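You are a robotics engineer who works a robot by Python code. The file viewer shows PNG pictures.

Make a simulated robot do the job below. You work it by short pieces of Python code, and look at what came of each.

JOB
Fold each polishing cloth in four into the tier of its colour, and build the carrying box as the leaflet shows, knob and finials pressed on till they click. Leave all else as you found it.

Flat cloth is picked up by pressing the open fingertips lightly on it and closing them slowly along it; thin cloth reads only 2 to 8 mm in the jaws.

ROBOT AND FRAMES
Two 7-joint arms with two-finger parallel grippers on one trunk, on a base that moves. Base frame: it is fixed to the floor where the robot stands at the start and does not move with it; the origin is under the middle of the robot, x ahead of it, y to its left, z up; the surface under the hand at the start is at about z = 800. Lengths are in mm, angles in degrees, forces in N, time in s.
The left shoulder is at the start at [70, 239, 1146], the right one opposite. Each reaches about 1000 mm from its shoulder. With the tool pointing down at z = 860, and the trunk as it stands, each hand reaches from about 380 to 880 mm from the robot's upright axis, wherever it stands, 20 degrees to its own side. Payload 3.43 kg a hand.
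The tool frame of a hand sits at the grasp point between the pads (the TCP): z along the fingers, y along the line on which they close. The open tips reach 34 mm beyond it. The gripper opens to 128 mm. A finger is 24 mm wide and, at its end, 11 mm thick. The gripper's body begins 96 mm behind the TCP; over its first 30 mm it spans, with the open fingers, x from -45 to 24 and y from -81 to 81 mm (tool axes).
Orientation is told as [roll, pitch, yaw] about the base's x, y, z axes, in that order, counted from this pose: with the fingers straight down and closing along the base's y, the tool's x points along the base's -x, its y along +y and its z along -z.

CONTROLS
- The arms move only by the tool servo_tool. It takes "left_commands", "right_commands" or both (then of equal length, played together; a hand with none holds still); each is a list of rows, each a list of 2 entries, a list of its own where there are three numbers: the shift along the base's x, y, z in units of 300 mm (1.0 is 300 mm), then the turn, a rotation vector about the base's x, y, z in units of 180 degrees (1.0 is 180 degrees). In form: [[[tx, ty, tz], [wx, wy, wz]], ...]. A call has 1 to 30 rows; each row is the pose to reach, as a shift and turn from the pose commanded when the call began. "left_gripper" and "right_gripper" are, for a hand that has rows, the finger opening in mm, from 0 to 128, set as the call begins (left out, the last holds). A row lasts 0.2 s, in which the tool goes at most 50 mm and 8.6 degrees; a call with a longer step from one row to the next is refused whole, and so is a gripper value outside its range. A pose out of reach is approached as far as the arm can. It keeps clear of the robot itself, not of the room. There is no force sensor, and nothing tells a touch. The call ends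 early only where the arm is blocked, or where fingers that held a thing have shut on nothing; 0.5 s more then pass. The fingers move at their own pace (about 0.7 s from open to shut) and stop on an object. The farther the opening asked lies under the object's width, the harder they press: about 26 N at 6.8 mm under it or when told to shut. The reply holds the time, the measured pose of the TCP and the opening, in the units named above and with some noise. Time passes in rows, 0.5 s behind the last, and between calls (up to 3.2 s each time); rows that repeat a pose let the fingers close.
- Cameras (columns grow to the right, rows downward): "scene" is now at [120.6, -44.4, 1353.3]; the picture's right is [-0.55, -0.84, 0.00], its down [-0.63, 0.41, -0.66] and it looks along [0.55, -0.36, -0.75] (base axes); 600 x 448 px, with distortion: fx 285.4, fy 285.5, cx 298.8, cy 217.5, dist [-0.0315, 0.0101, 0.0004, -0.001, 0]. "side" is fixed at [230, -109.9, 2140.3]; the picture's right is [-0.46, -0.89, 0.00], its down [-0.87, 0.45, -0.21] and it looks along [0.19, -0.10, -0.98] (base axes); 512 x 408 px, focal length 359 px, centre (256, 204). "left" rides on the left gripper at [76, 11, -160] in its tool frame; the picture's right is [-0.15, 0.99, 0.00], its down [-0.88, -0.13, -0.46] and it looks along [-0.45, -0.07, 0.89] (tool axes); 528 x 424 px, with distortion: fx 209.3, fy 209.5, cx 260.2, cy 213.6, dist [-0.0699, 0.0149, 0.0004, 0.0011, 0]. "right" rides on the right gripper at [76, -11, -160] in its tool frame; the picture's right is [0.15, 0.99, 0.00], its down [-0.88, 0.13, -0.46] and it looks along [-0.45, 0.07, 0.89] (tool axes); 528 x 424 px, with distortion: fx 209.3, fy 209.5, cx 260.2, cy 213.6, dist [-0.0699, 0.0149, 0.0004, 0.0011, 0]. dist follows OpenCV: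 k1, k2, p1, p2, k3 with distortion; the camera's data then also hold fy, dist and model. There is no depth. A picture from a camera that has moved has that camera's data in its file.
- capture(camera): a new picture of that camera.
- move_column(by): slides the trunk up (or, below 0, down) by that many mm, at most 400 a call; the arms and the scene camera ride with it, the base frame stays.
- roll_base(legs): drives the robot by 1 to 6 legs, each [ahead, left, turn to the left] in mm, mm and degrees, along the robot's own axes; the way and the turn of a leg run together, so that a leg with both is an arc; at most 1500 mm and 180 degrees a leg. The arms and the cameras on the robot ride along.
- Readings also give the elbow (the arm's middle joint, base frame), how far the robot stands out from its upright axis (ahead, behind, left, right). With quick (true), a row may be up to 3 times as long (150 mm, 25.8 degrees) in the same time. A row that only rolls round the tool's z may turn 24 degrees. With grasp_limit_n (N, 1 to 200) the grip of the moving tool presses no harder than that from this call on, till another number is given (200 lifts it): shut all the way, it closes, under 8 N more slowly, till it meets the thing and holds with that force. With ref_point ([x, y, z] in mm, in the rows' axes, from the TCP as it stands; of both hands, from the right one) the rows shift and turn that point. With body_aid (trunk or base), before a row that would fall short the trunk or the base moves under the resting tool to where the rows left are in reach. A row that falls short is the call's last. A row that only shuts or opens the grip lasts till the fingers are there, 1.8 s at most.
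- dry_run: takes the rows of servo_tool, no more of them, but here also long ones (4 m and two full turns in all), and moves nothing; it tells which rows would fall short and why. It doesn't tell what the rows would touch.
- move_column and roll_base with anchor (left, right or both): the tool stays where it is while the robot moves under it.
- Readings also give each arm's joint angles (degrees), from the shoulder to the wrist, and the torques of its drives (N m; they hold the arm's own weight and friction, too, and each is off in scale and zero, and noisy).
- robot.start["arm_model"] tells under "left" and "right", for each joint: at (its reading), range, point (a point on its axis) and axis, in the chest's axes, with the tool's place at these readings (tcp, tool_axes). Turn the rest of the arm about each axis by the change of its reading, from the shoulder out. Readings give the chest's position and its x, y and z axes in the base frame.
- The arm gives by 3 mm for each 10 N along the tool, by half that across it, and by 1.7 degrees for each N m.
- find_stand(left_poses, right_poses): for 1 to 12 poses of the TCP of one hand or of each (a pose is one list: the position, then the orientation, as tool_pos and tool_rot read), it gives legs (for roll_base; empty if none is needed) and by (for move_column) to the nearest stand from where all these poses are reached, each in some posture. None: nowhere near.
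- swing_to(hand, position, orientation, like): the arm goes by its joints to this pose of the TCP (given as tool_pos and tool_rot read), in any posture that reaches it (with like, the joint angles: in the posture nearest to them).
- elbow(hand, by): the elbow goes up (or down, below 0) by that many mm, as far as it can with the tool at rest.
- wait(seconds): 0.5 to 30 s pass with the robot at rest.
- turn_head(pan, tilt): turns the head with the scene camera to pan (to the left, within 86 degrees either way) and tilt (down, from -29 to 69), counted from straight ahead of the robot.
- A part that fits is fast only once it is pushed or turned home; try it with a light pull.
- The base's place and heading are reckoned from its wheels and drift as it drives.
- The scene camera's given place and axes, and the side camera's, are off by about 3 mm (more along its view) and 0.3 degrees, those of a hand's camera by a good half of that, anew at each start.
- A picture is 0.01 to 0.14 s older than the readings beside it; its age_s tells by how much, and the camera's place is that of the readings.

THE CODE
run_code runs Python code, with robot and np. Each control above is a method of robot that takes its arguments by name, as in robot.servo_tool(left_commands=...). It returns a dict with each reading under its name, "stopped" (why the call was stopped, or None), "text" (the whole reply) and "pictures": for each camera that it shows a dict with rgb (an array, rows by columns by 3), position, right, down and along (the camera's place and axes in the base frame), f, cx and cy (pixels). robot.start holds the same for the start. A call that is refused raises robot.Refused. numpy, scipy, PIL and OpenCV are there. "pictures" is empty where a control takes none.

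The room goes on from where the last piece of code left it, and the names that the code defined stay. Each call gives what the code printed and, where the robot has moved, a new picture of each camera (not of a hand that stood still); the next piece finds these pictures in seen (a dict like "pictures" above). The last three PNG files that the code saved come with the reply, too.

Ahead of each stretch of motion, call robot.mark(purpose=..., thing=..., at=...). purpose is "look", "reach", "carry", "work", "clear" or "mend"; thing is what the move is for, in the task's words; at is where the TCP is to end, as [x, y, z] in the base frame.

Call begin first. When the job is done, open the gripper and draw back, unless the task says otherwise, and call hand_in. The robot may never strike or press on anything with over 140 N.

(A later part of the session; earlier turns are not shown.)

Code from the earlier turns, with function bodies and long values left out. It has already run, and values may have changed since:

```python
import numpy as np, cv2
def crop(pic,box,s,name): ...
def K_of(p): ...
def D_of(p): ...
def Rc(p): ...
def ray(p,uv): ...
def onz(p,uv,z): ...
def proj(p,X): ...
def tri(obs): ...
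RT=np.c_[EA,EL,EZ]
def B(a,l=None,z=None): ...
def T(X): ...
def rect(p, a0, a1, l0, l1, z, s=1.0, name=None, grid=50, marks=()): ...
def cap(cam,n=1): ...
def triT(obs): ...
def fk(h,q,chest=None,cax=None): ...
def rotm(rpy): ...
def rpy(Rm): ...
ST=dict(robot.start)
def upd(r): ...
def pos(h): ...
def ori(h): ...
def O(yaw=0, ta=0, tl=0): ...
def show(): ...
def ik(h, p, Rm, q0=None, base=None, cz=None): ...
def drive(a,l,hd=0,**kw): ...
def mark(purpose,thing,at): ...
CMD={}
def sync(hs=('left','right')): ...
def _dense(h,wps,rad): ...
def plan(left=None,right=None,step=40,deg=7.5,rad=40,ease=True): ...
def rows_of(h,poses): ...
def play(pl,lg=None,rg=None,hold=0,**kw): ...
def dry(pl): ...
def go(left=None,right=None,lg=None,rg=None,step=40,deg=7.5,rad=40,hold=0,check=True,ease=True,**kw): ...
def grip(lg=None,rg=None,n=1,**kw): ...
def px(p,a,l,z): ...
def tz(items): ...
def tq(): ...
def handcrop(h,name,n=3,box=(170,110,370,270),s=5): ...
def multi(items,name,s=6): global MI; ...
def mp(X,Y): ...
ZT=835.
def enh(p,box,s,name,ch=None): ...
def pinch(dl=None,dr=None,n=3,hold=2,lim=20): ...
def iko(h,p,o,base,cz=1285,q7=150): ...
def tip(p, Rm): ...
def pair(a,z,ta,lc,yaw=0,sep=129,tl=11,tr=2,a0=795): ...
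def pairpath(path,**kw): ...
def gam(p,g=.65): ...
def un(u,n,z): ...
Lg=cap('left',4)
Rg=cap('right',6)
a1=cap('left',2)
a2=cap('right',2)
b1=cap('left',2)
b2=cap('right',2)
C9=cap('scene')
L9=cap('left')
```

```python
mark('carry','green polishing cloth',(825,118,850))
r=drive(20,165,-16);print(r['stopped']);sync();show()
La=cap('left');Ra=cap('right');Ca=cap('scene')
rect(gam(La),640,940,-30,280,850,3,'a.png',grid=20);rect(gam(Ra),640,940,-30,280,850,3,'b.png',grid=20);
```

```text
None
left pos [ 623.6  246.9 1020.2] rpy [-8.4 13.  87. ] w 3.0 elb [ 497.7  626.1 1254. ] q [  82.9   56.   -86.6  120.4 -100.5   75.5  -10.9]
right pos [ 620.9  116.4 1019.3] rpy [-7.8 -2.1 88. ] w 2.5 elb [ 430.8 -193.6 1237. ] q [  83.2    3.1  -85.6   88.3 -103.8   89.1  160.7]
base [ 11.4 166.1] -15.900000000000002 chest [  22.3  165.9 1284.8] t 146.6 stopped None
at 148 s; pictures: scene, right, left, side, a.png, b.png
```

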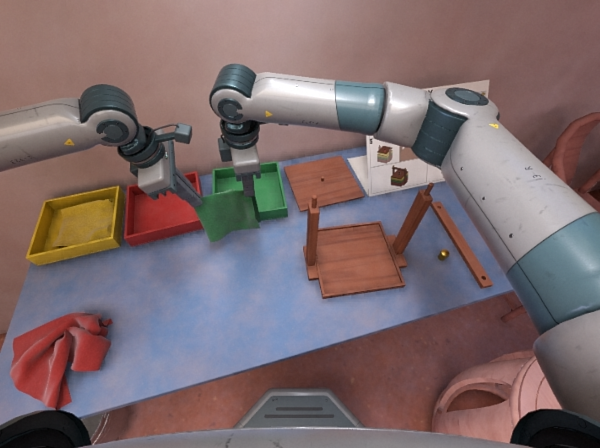

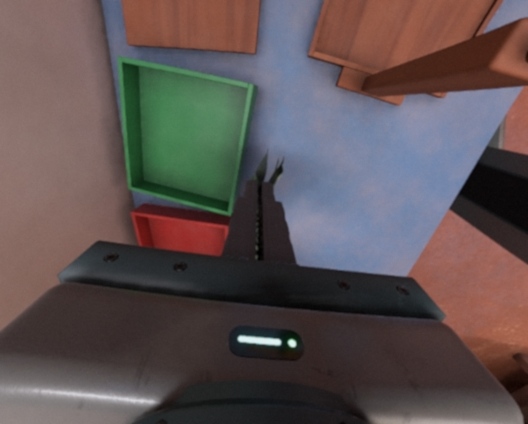

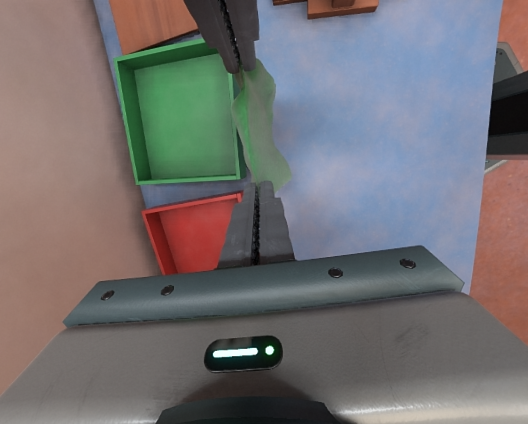

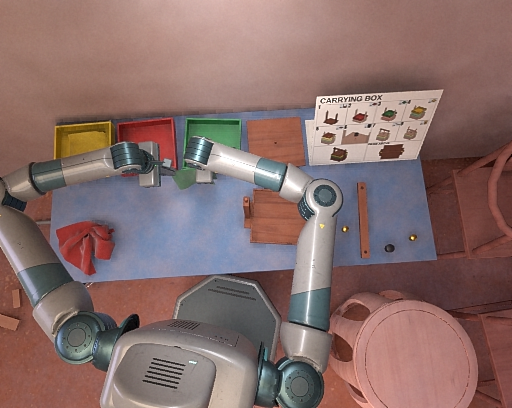

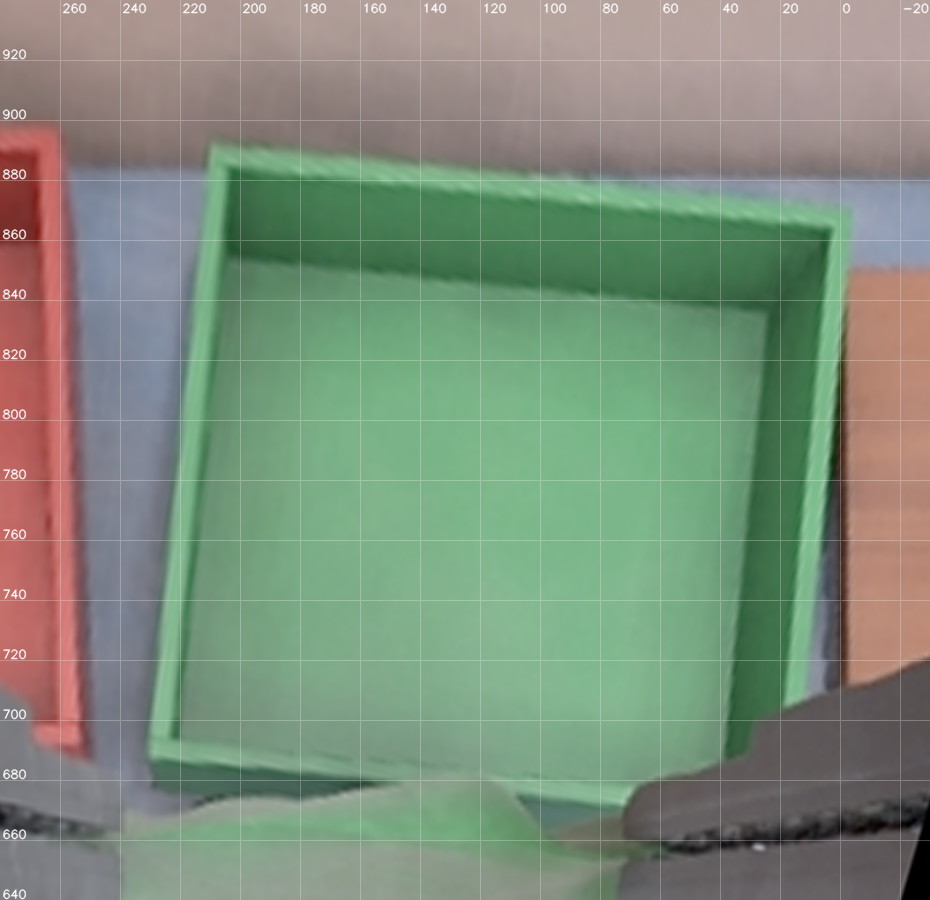

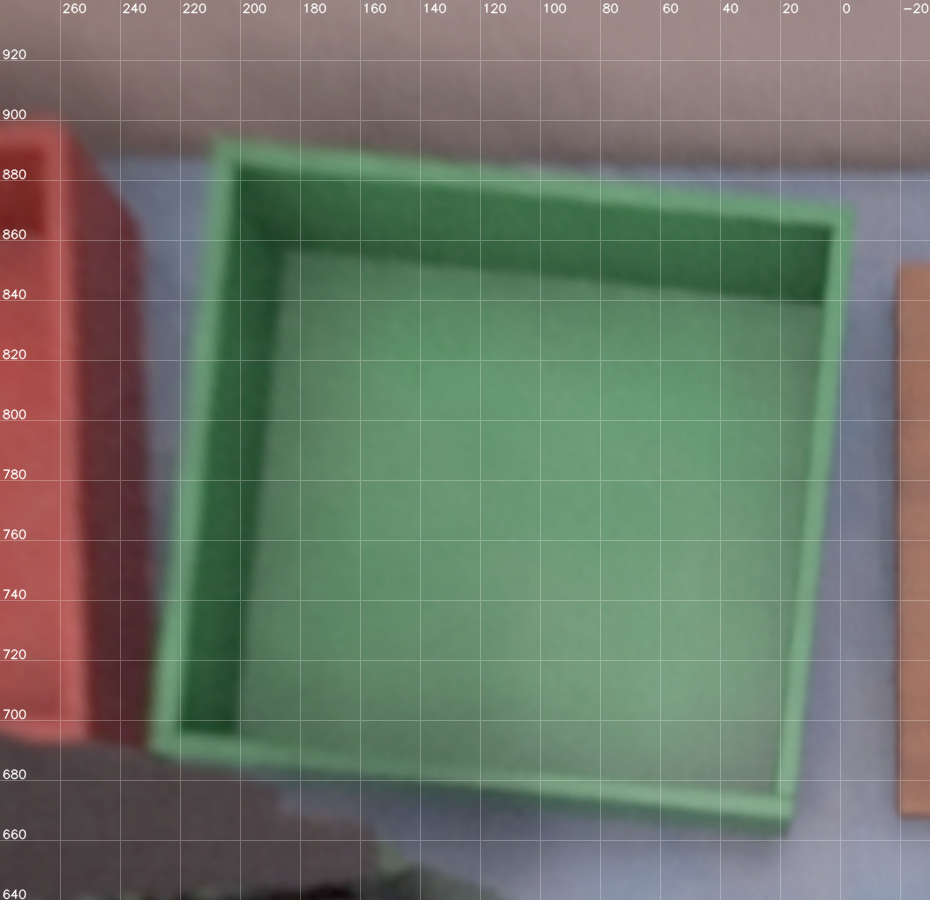

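```python
POSTS=[np.array([506.,-3]),np.array([472.,-246])]
def segd(p,a,b):
    t=np.clip(np.dot(p-a,b-a)/np.dot(b-a,b-a),0,1);return np.linalg.norm(p-a-t*(b-a))
def clear(h,q):
    ch=T(ST['chest position']);cax=(RT.T@np.array(ST['chest axes']).T).T
    t,Rm,pts=fk(h,q,ch,cax)
    caps=[('upper',pts[1],pts[3],65),('fore',pts[3],pts[5],52),('wrist',pts[5],t-Rm[:,2]*150,55),
          ('body',t+Rm@[-10,-70,-118],t+Rm@[-10,70,-118],42),('cam',t+Rm@[0,0,-185],t+Rm@[84,0,-176],28),('fing',t+Rm@[0,0,-96],t+Rm@[0,0,30],25)]
    best=(1e9,'')
    for P_ in POSTS:
        for z,rr in[(1066,7),(1045,7),(1022,16),(980,16),(940,16),(900,16)]:
            for n,a,b,r_ in caps:
                d=segd(np.r_[P_,z],a,b)-r_-rr
                if d<best[0]:best=(round(d),n)
    return best,pts[3]
def simclear(h,poses,q0=None):
    q=np.array(ST[h+'_joint angles']) if q0 is None else q0
    for i,(p,Rm) in enumerate(poses):
        q,e,pts=ik(h,p,Rm,q0=q)
        if i%3==0 or i==len(poses)-1:print(i,p,q.round(),round(e,1),clear(h,q))
kwG=dict(lc=113.5,yaw=-5.8,sep=121.5,tl=13,a0=779.5)
d0=779.5-795
pathG=[(645+d0,955,12),(730+d0,932,16),(790+d0,880,22),(815+d0,835,25),(847+d0,825,25)]
pl=plan(**pairpath(pathG,**kwG),step=20,rad=30);print(dry(pl));simclear('right',pl['right'])
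r=upd(robot.elbow(hand='right',by=130));print(r['text'][:200]);show();simclear('right',pl['right'])
```

```text
every row is in reach
0 [ 620.2  107.7 1014.1] [  83.    4.  -86.   89. -105.   88.  161.] 0.0 ((87, 'body'), array([ 429.5, -199.1, 1233.2]))
3 [628.8  65.7 986.1] [  81.    9.  -88.   93. -111.   85.  163.] 0.0 ((43, 'body'), array([ 415.3, -234.1, 1217.1]))
6 [681.5  58.2 969.2] [  80.    7.  -89.   82. -113.   81.  156.] 0.0 ((60, 'body'), array([ 420.4, -216.8, 1210.9]))
9 [727.5  53.5 937.7] [  78.    4.  -90.   73. -117.   74.  152.] 0.0 ((69, 'fore'), array([ 423.7, -195.6, 1194.7]))
12 [763.6  49.9 895. ] [  75.    1.  -92.   63. -122.   66.  149.] 0.0 ((42, 'fore'), array([ 423.6, -171.9, 1170.9]))
15 [802.4  45.9 858.3] [  72.   -5.  -92.   48. -122.   59.  141.] 0.0 ((22, 'fore'), array([ 425.3, -128.5, 1152.2]))
16 [810.4  45.1 855.8] [  72.   -6.  -91.   44. -121.   58.  138.] 0.0 ((20, 'fore'), array([ 426.3, -116.9, 1151.5]))
time: 149.8
left_tool_pos: [670.1, -26.7, 1020.2]
left_tool_rot: [-8.4, 12.9, 63.2]
left_gripper_width: 3.0
left_joint angles: [82.9, 55.9, -86.6, 120.4, -100.5, 75.6, -10.9]
left_joint torques: [23.1
left pos [ 623.9  246.  1020.2] rpy [-8.4 12.9 87. ] w 3.0 elb [ 498.1  625.2 1254. ] q [  82.9   55.9  -86.6  120.4 -100.5   75.6  -10.9]
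right pos [ 621.3  115.5 1018.9] rpy [-7.8 -2.2 87.9] w 2.5 elb [ 429.6 -171.2 1370. ] q [ 103.1    0.  -112.3   88.3  -82.7   63.9  162.1]
base [ 11.5 166.2] -15.900000000000002 chest [  22.7  165.4 1284.6] t 149.8 stopped None
0 [ 620.2  107.7 1014.1] [ 103.    1. -113.   89.  -84.   63.  163.] 0.0 ((87, 'body'), array([ 431.3, -175.4, 1367.4]))
3 [628.8  65.7 986.1] [ 102.    5. -117.   93.  -91.   59.  168.] 0.0 ((43, 'body'), array([ 425.4, -204.1, 1358.2]))
6 [681.5  58.2 969.2] [  99.    3. -117.   82.  -92.   57.  162.] 0.0 ((60, 'body'), array([ 432.9, -190.1, 1334.3]))
9 [727.5  53.5 937.7] [  94.   -0. -119.   73.  -95.   54.  159.] 0.0 ((81, 'body'), array([ 440. , -171. , 1301.8]))
12 [763.6  49.9 895. ] [  89.   -3. -121.   64.  -99.   49.  157.] 0.0 ((72, 'fore'), array([ 443.6, -149.5, 1261.8]))
15 [802.4  45.9 858.3] [  83.   -8. -120.   48.  -97.   46.  147.] 0.0 ((47, 'fore'), array([ 442.4, -115. , 1214.2]))
16 [810.4  45.1 855.8] [  81.   -9. -119.   44.  -96.   46.  143.] 0.0 ((44, 'fore'), array([ 441.6, -105.8, 1206.3]))
at 150 s; pictures: scene, side
```

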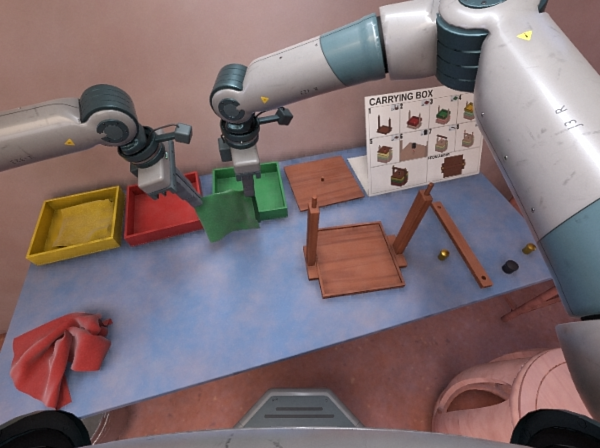

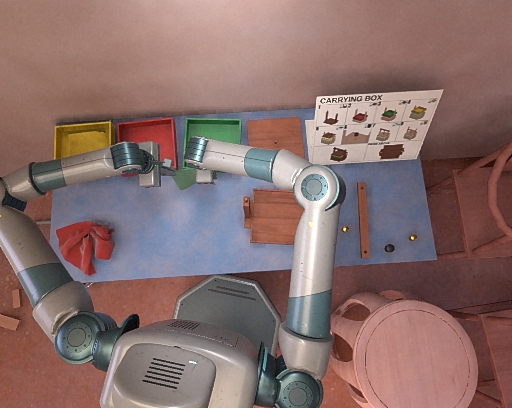

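```python
LEAF=cap('scene',10);crop(LEAF,(360,80,490,200),9,'c.png')
pathG=[(655+d0,952,12),(730+d0,932,16),(790+d0,880,22)]
go(**pairpath(pathG,**kwG),step=20,rad=30)
c,_=clear('right',np.array(ST['right_joint angles']));print(c)
pl=plan(**pairpath([(815+d0,835,25),(847+d0,825,25)],**kwG),step=20,rad=20);simclear('right',pl['right'])
if c[0]>50:
    play(pl);print(clear('right',np.array(ST['right_joint angles'])))
    Lb=cap('left');rect(gam(Lb),640,920,-20,260,814,3.5,'a.png',grid=20)
```

```text
left at [768.7 179.6 911.1] err [ 0.1 -0.6 -0.6] [-0.1  0.1  0. ] w 3.0 elb [ 536.   539.2 1191. ]
right at [755.6  50.  911.2] err [ 0.3 -0.8 -0.3] [-0.1  0.2  0.1] w 2.5 elb [ 440.8 -161.9 1276. ]
(84, 'fore')
0 [759.4  50.3 903.3] [  90.   -2. -119.   65.  -99.   50.  157.] 0.0 ((77, 'fore'), array([ 443.7, -155.6, 1265.6]))
3 [787.6  47.4 863.4] [  84.   -6. -120.   55. -101.   46.  152.] 0.0 ((51, 'fore'), array([ 443.4, -131.4, 1225.5]))
5 [810.4  45.1 855.8] [  81.   -8. -118.   44.  -97.   46.  144.] 0.0 ((44, 'fore'), array([ 442.1, -108. , 1204.7]))
left at [823.2 174.1 855.8] err [-0.5 -0.4 -0.2] [ 0.1 -0.1  0.3] w 3.0 elb [ 541.   503.1 1160. ]
right at [810.7  44.7 855.1] err [ 0.3 -0.5 -0.7] [0.1 0.  0.3] w 2.5 elb [ 439.6 -112.1 1210. ]
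((46, 'fore'), array([ 442.7, -109.7, 1209.9]))
at 155 s; pictures: scene, right, left, side, c.png, a.png
```

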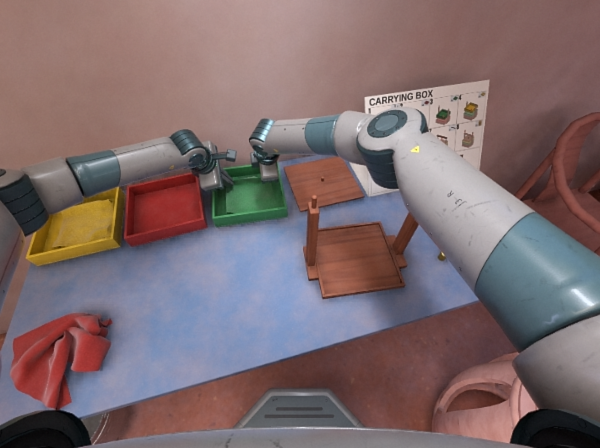

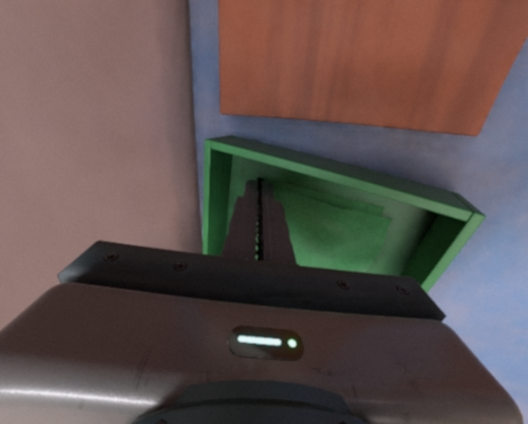

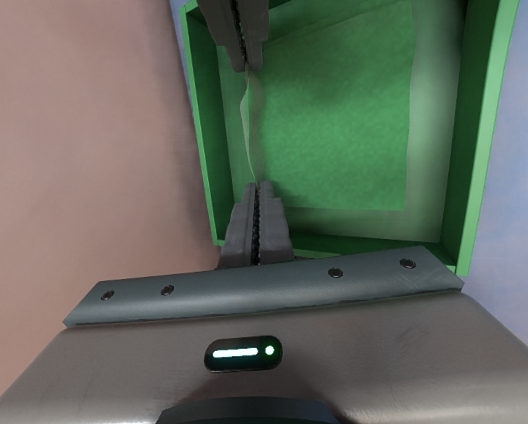

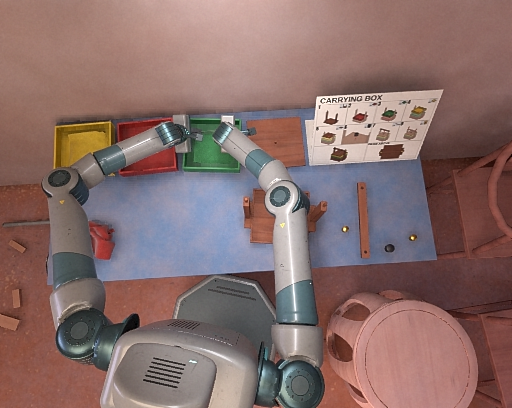

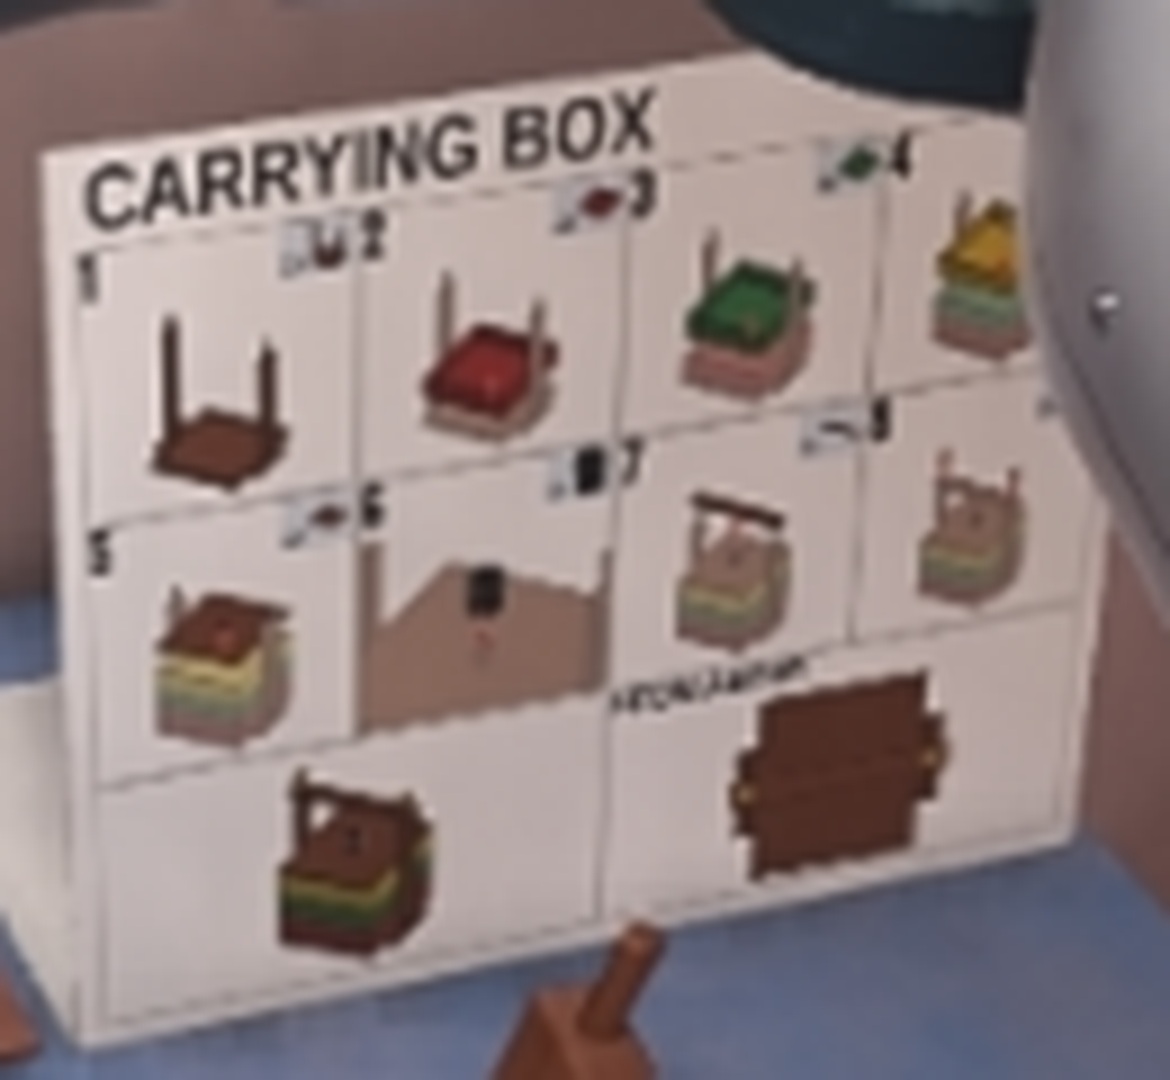

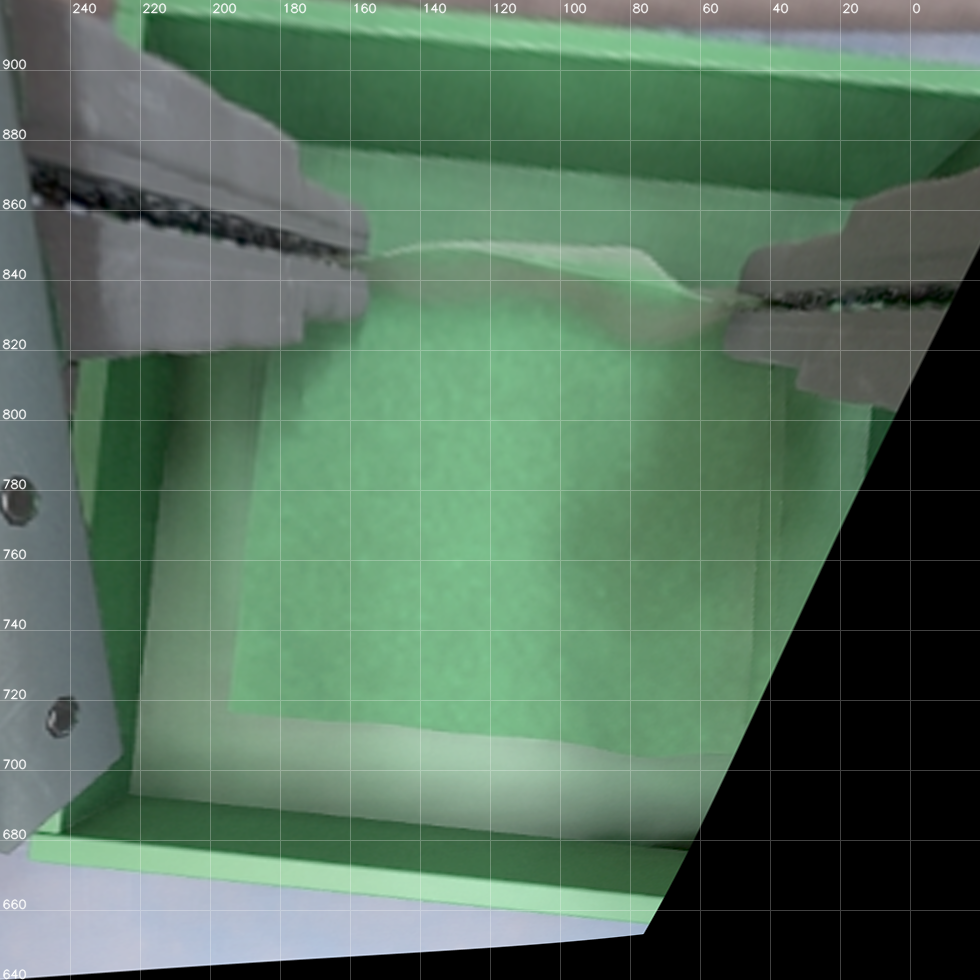

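```python
mark('clear','green polishing cloth',(745,115,985))
pl=plan(**pairpath([(843+d0,850,25),(812+d0,905,20),(765+d0,950,10)],**kwG),step=22,rad=20)
pl={h:[CMD[h]]*1+v for h,v in pl.items()}
play(pl,lg=22,rg=22)
Lb=cap('left',3);Rb=cap('right',3)
rect(gam(Lb),640,920,-20,260,814,3.5,'a.png',grid=20);enh(gam(Lb),(90,20,350,220),4,'b.png');enh(gam(Rb),(130,100,400,260),4,'c.png')
```

```text
left at [750.4 181.8 983.2] err [-0.1 -0.4 -0.4] [ 0.  -0.2  0. ] w 22.0 elb [ 545.6  534.7 1234. ]
right at [736.8  51.5 983.5] err [-0.4 -1.   0. ] [-0.1  0.  -0.2] w 22.5 elb [ 439.9 -162.3 1309. ]
at 162 s; pictures: scene, right, left, side, a.png, b.png, c.png
```

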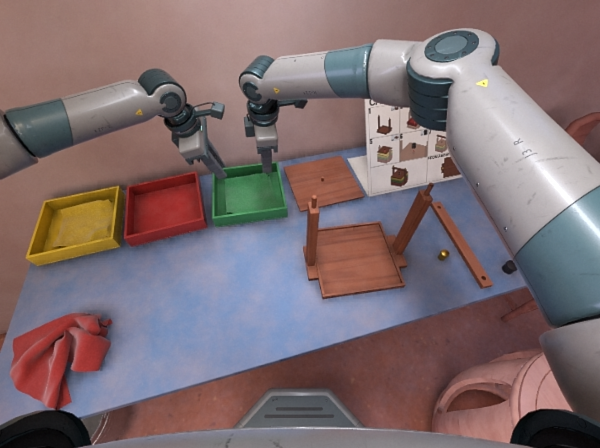

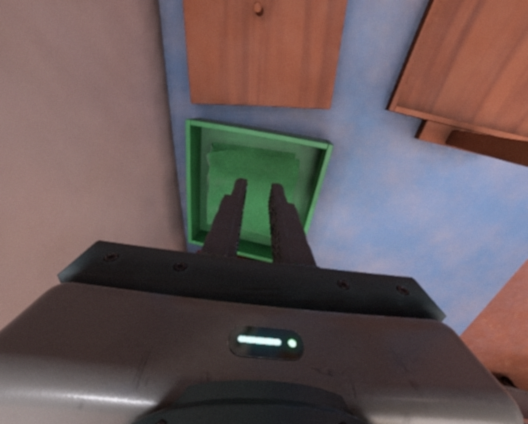

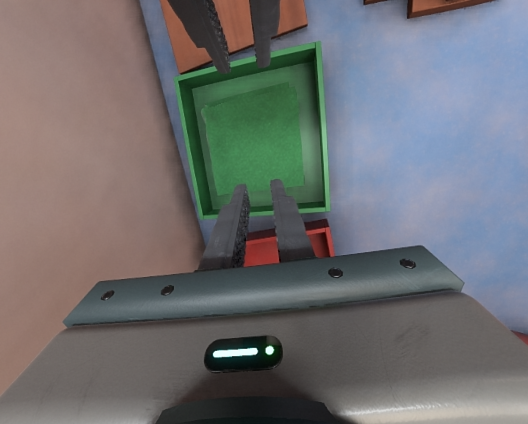

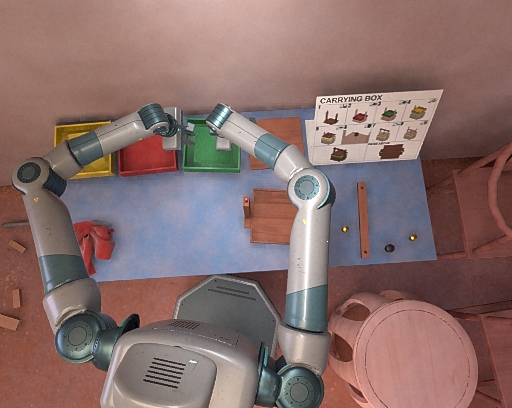

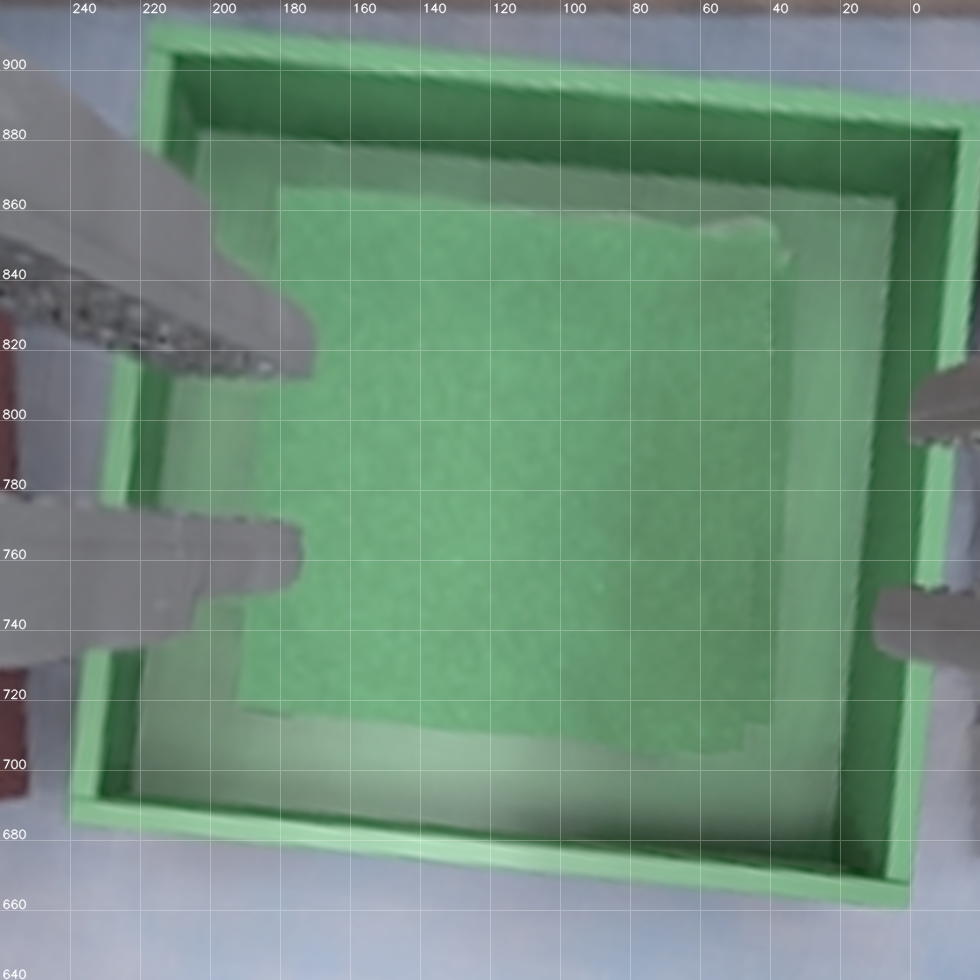

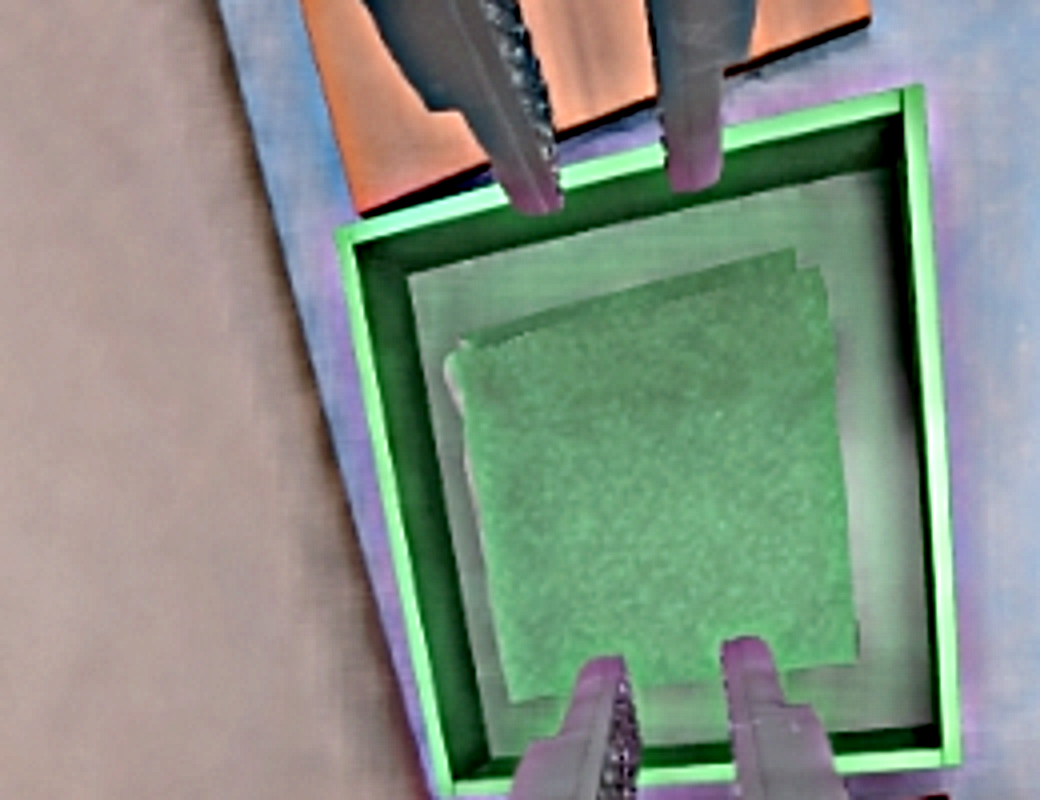

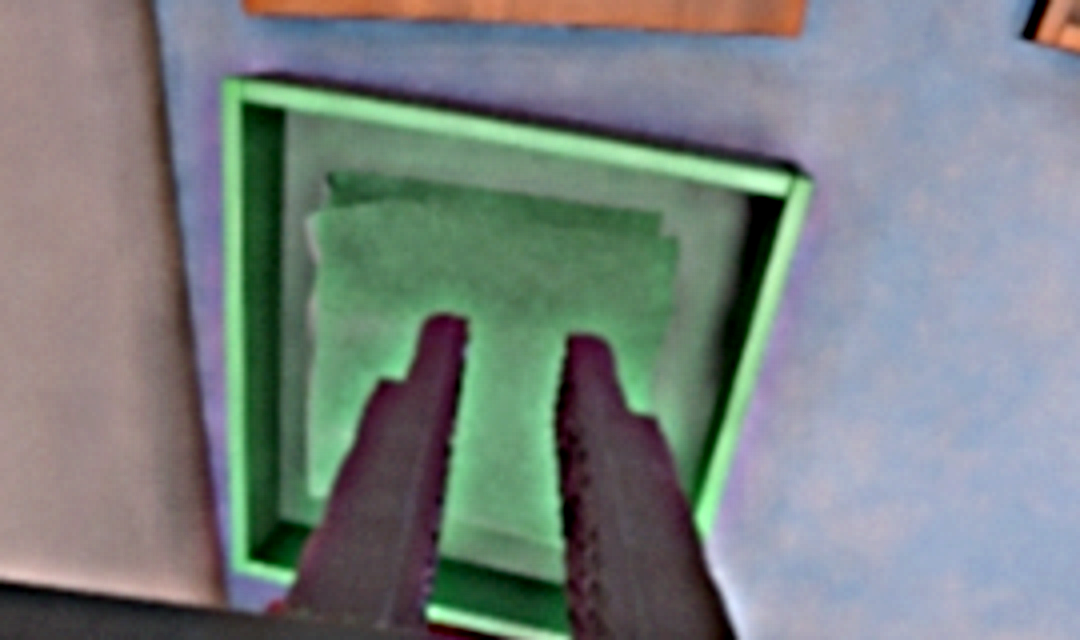

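```python
mark('reach','red polishing cloth',(489,699,ZT))
r=drive(-33,455,-15);print(r['stopped']);sync()
go(left=[((600,620,950),O(140)),((492,697,885),O(193))],right=[((560,390,975),O(130)),((400,450,960),O(175))],lg=42,rg=42,step=38,deg=8.4)
show()
Lr=cap('left',3);Rr=cap('right',3)
rect(gam(Lr),400,560,600,760,802,6,'a.png',grid=20);rect(gam(Rr),280,540,480,760,802,4,'b.png',grid=20);
```

```text
None
left at [491.5 697.7 885. ] err [-0.5  0.7  0. ] [-0.2  0.3  0.1] w 42.0 elb [ 365.7  999.6 1212. ]
right at [400.3 450.2 959.7] err [ 0.3  0.2 -0.3] [ 0.   0.3 -0.2] w 41.5 elb [ 401.   136.4 1327. ]
left pos [491.5 697.7 885. ] rpy [   0.1   -0.3 -166.9] w 42.0 elb [ 365.7  999.6 1212. ] q [  66.6   69.3  -90.6  125.2 -110.    76.6   86.4]
right pos [400.3 450.2 959.7] rpy [  0.   -0.3 174.8] w 41.5 elb [ 401.   136.4 1327. ] q [  97.3   -1.7 -111.2  111.2  -90.7   67.3  101.9]
base [-28.  453.9] -15.2 chest [ -21.5  455.6 1284.1] t 168.8 stopped None
at 169 s; pictures: scene, right, left, side, a.png, b.png
```

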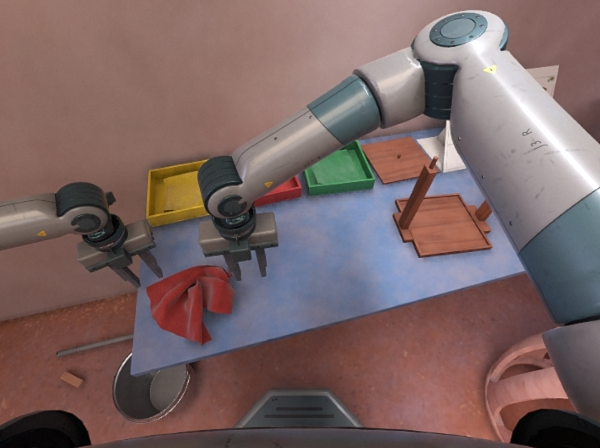

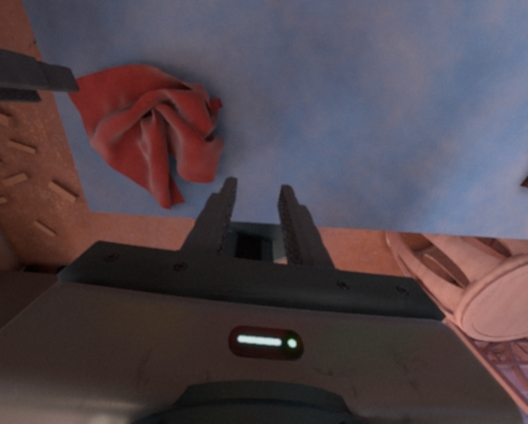

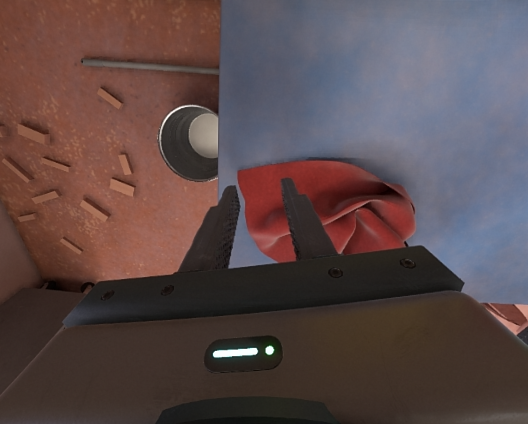

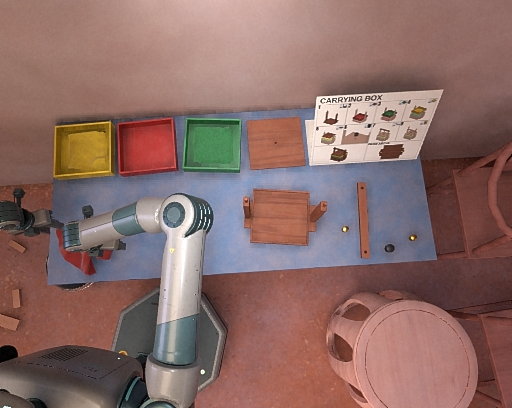

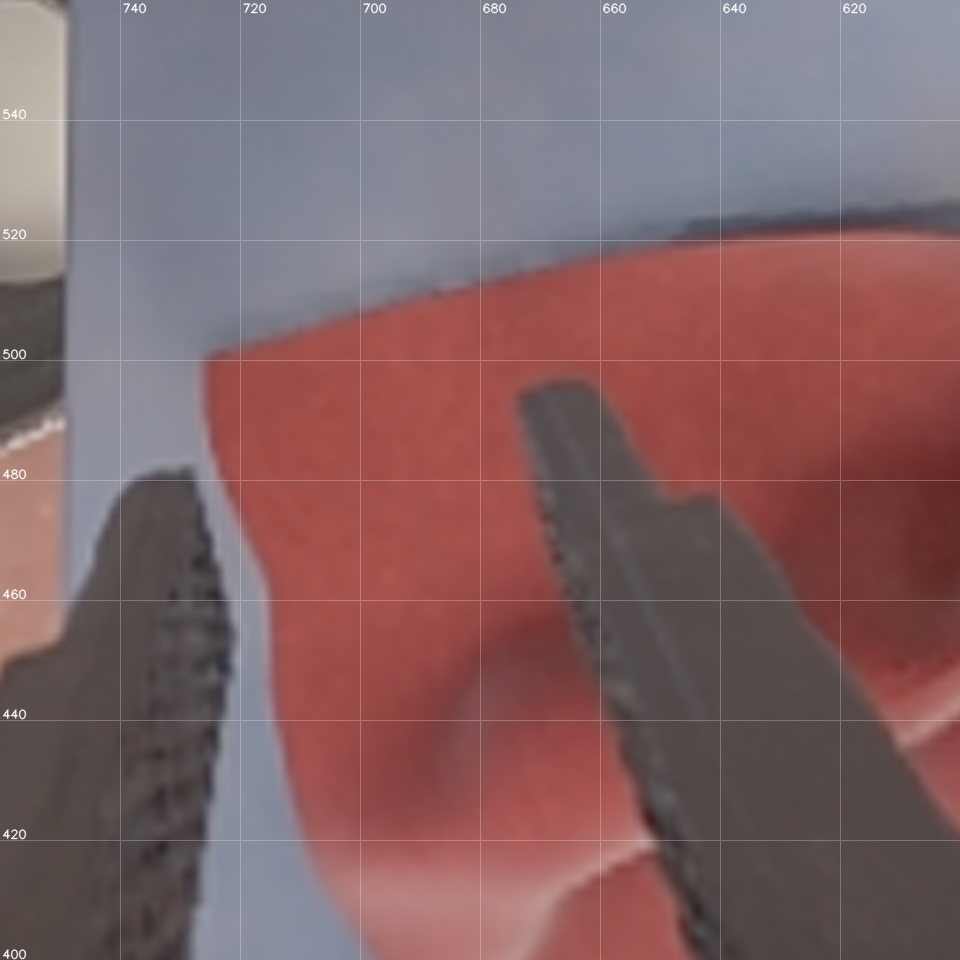

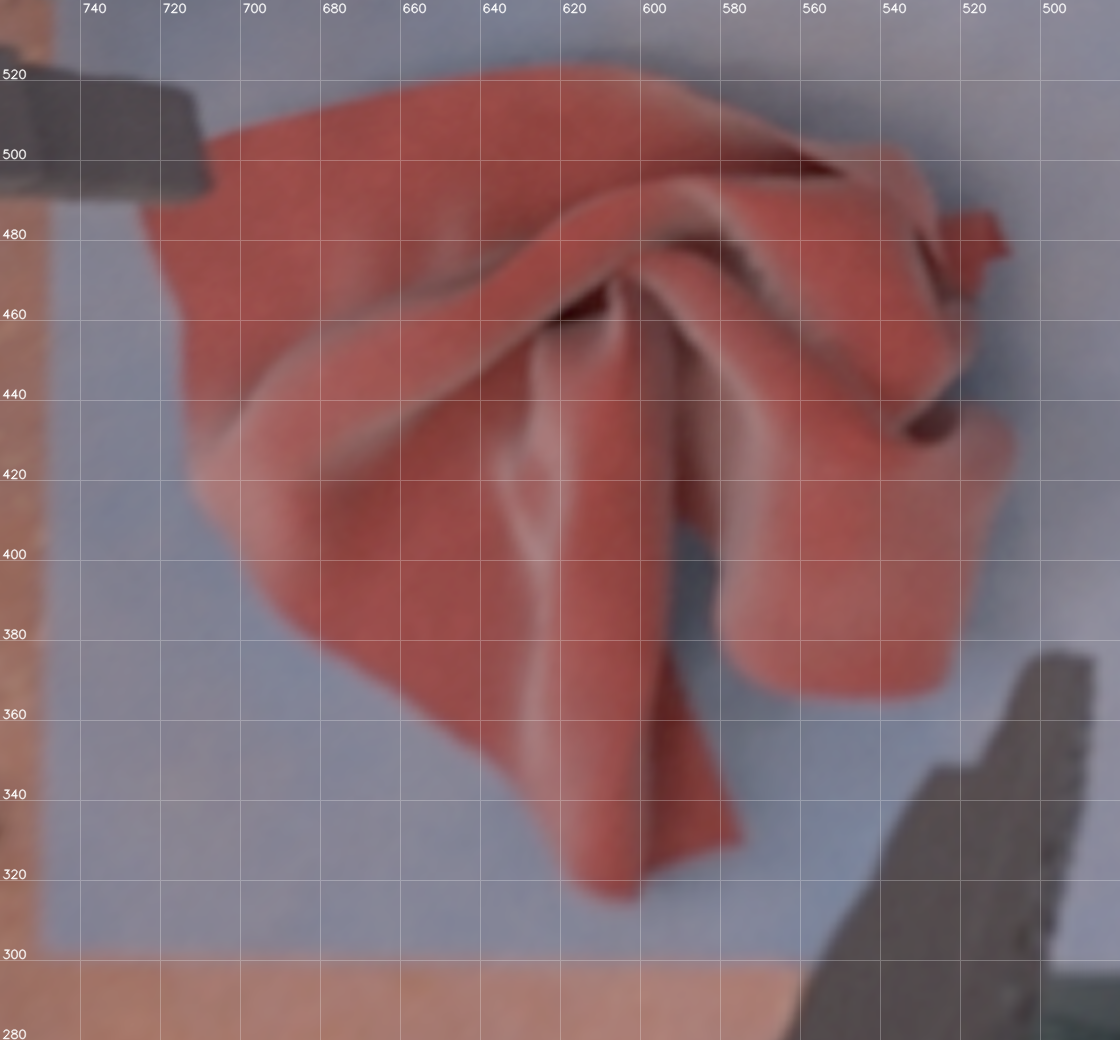

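```python
go(left=[((494.5,699.6,833.3),O(196))],step=18)
grip(lg=0,n=4,grasp_limit_n=20)
b1=cap('left',1);multi([(gam(b1),(170,110,340,250))],'c.png',4)
if ST['left_gripper_width']>1:
    mark('work','red polishing cloth',(610,700,ZT+100))
    go(left=[((530,715,ZT+80),O(200)),((615,700,ZT+95),O(200))],right=[(395,490,945),(390,530,935)],step=22,grasp_limit_n=200)
    Rr=cap('right',2);Cr=cap('scene',2)
    rect(gam(Rr),280,560,460,760,802,3.5,'a.png',grid=20);rect(gam(Cr),280,660,440,760,802,3,'b.png',grid=20);
```

```text
left at [494.3 700.  835.1] err [-0.2  0.4  1.8] [-0.2 -0.1  0. ] w 42.0 elb [ 367.6  992.8 1190. ]
left at [494.3 700.  835.1] err [-0.2  0.4  1.8] [-0.4 -0.1  0.2] w 2.0 elb [ 366.3  993.3 1190. ]
left at [614.5 700.  930.5] err [-0.5 -0.   0.5] [-0.1  0.1  0. ] w 2.0 elb [ 407.5  964.4 1225. ]
right at [390.1 530.7 934.7] err [ 0.1  0.7 -0.3] [ 0.   0.3 -0.2] w 41.5 elb [ 407.7  215.9 1299. ]
at 175 s; pictures: scene, right, left, side, c.png, a.png, b.png
```

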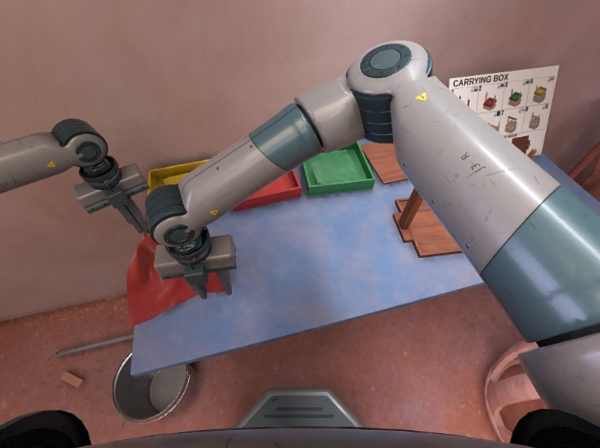

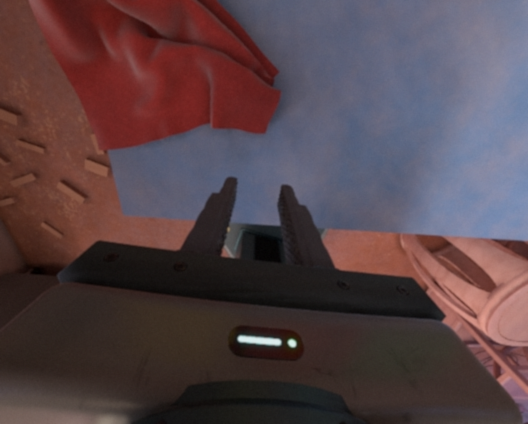

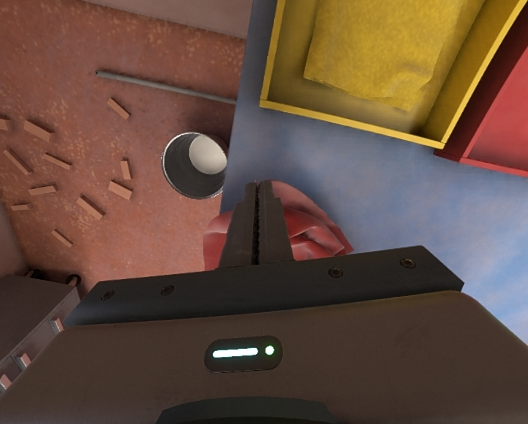

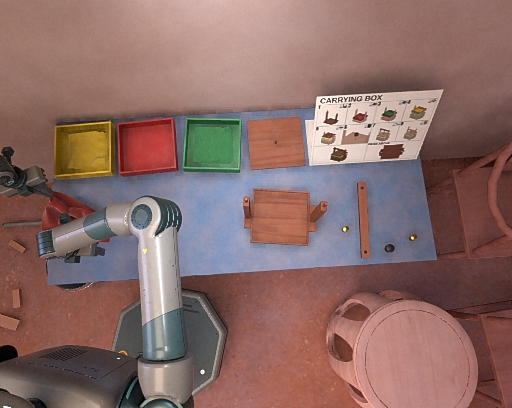

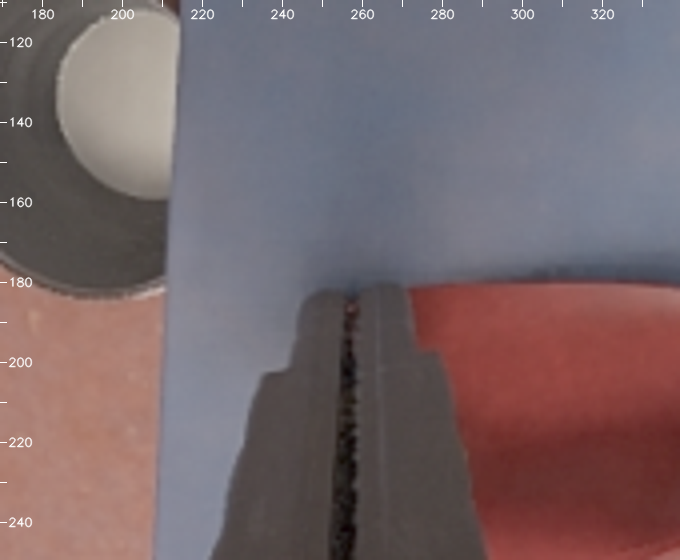

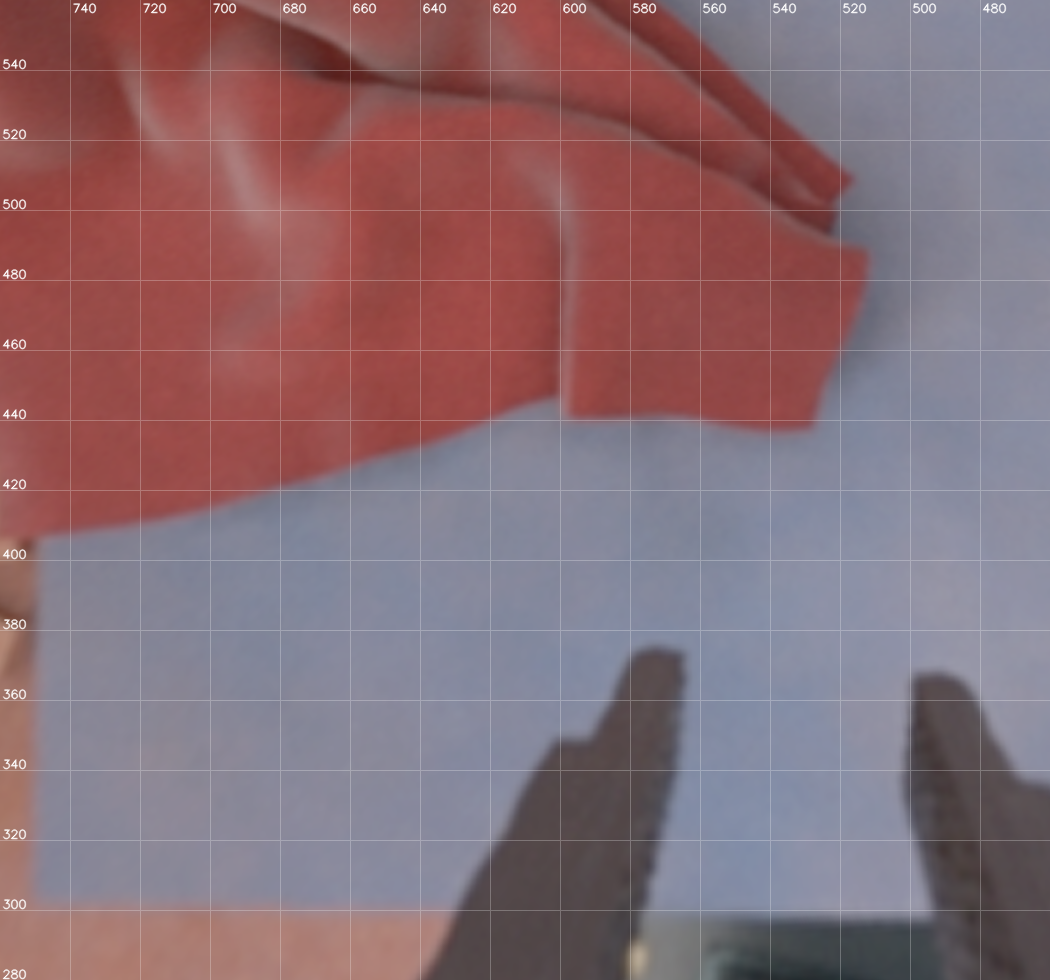

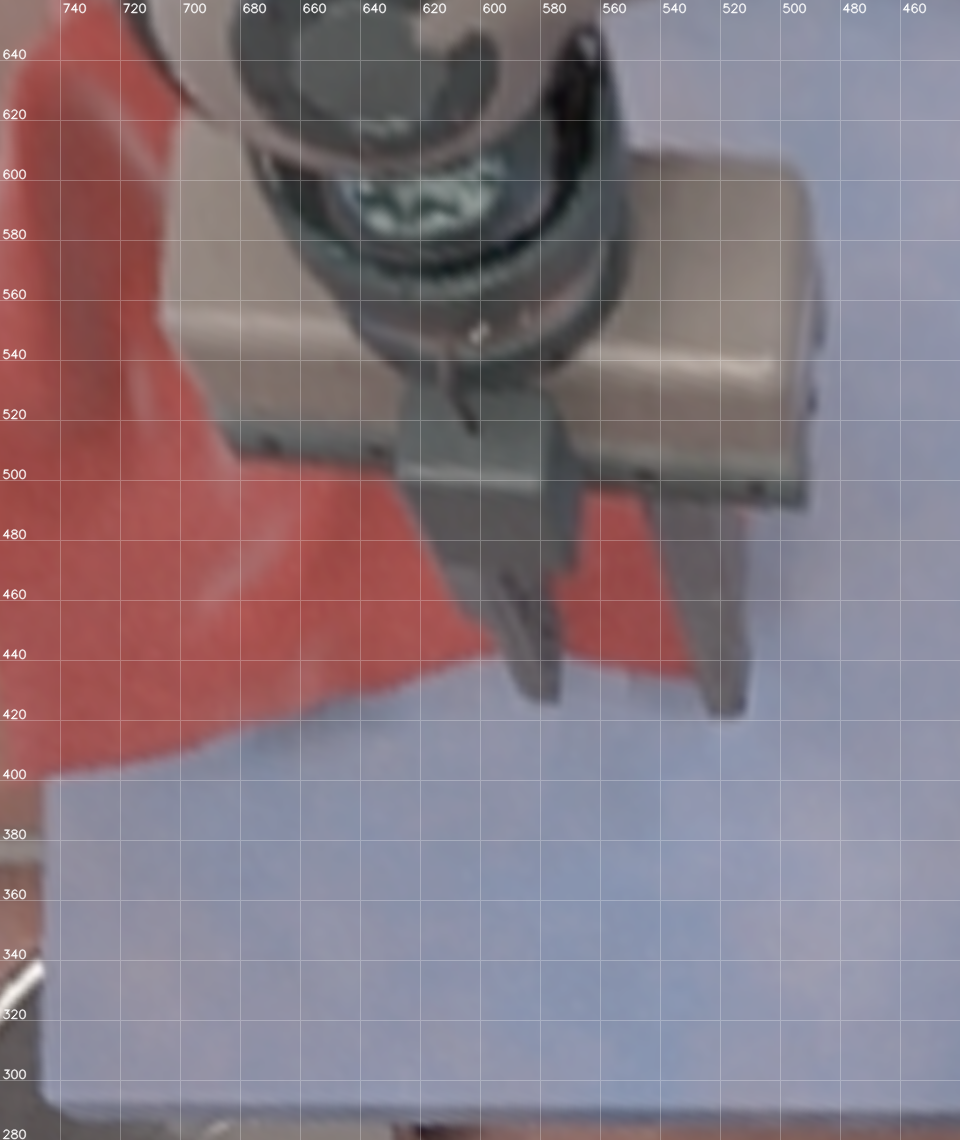

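```python
mark('work','red polishing cloth',(445,370,ZT))
go(right=[((440,555,880),O(180)),((458,563,850),O(180)),((458,563,833.5),O(180))],step=25,rad=15)
go(left=[((632,520,ZT+90),O(195))],right=[((440,372,833.5),O(180))],step=22)
go(right=[((425,400,880),O(180)),((395,500,915),O(180))],step=28,rad=25)
Rr=cap('right',2);Cr=cap('scene',2)
rect(gam(Rr),280,600,320,700,802,3,'a.png',grid=20);rect(gam(Cr),280,660,300,700,802,2.5,'b.png',grid=20);
```

```text
right at [457.5 563.6 836.1] err [-0.5  0.6  2.6] [-0.1  0.2  0. ] w 41.5 elb [ 397.4  256.2 1206. ]
left at [631.  520.6 925.3] err [-1.   0.6  0.3] [-0.1  0.2  0.1] w 2.0 elb [ 492.3  829.2 1201. ]
right at [440.7 374.6 836.1] err [0.7 2.6 2.6] [ 0.2 -0.1  0. ] w 41.5 elb [ 387.2   81.1 1237. ]
right at [395.  500.6 915. ] err [-0.   0.6  0. ] [-0.2  0.1  0. ] w 41.5 elb [ 407.9  185.4 1275. ]
at 181 s; pictures: scene, right, left, side, a.png, b.png
```

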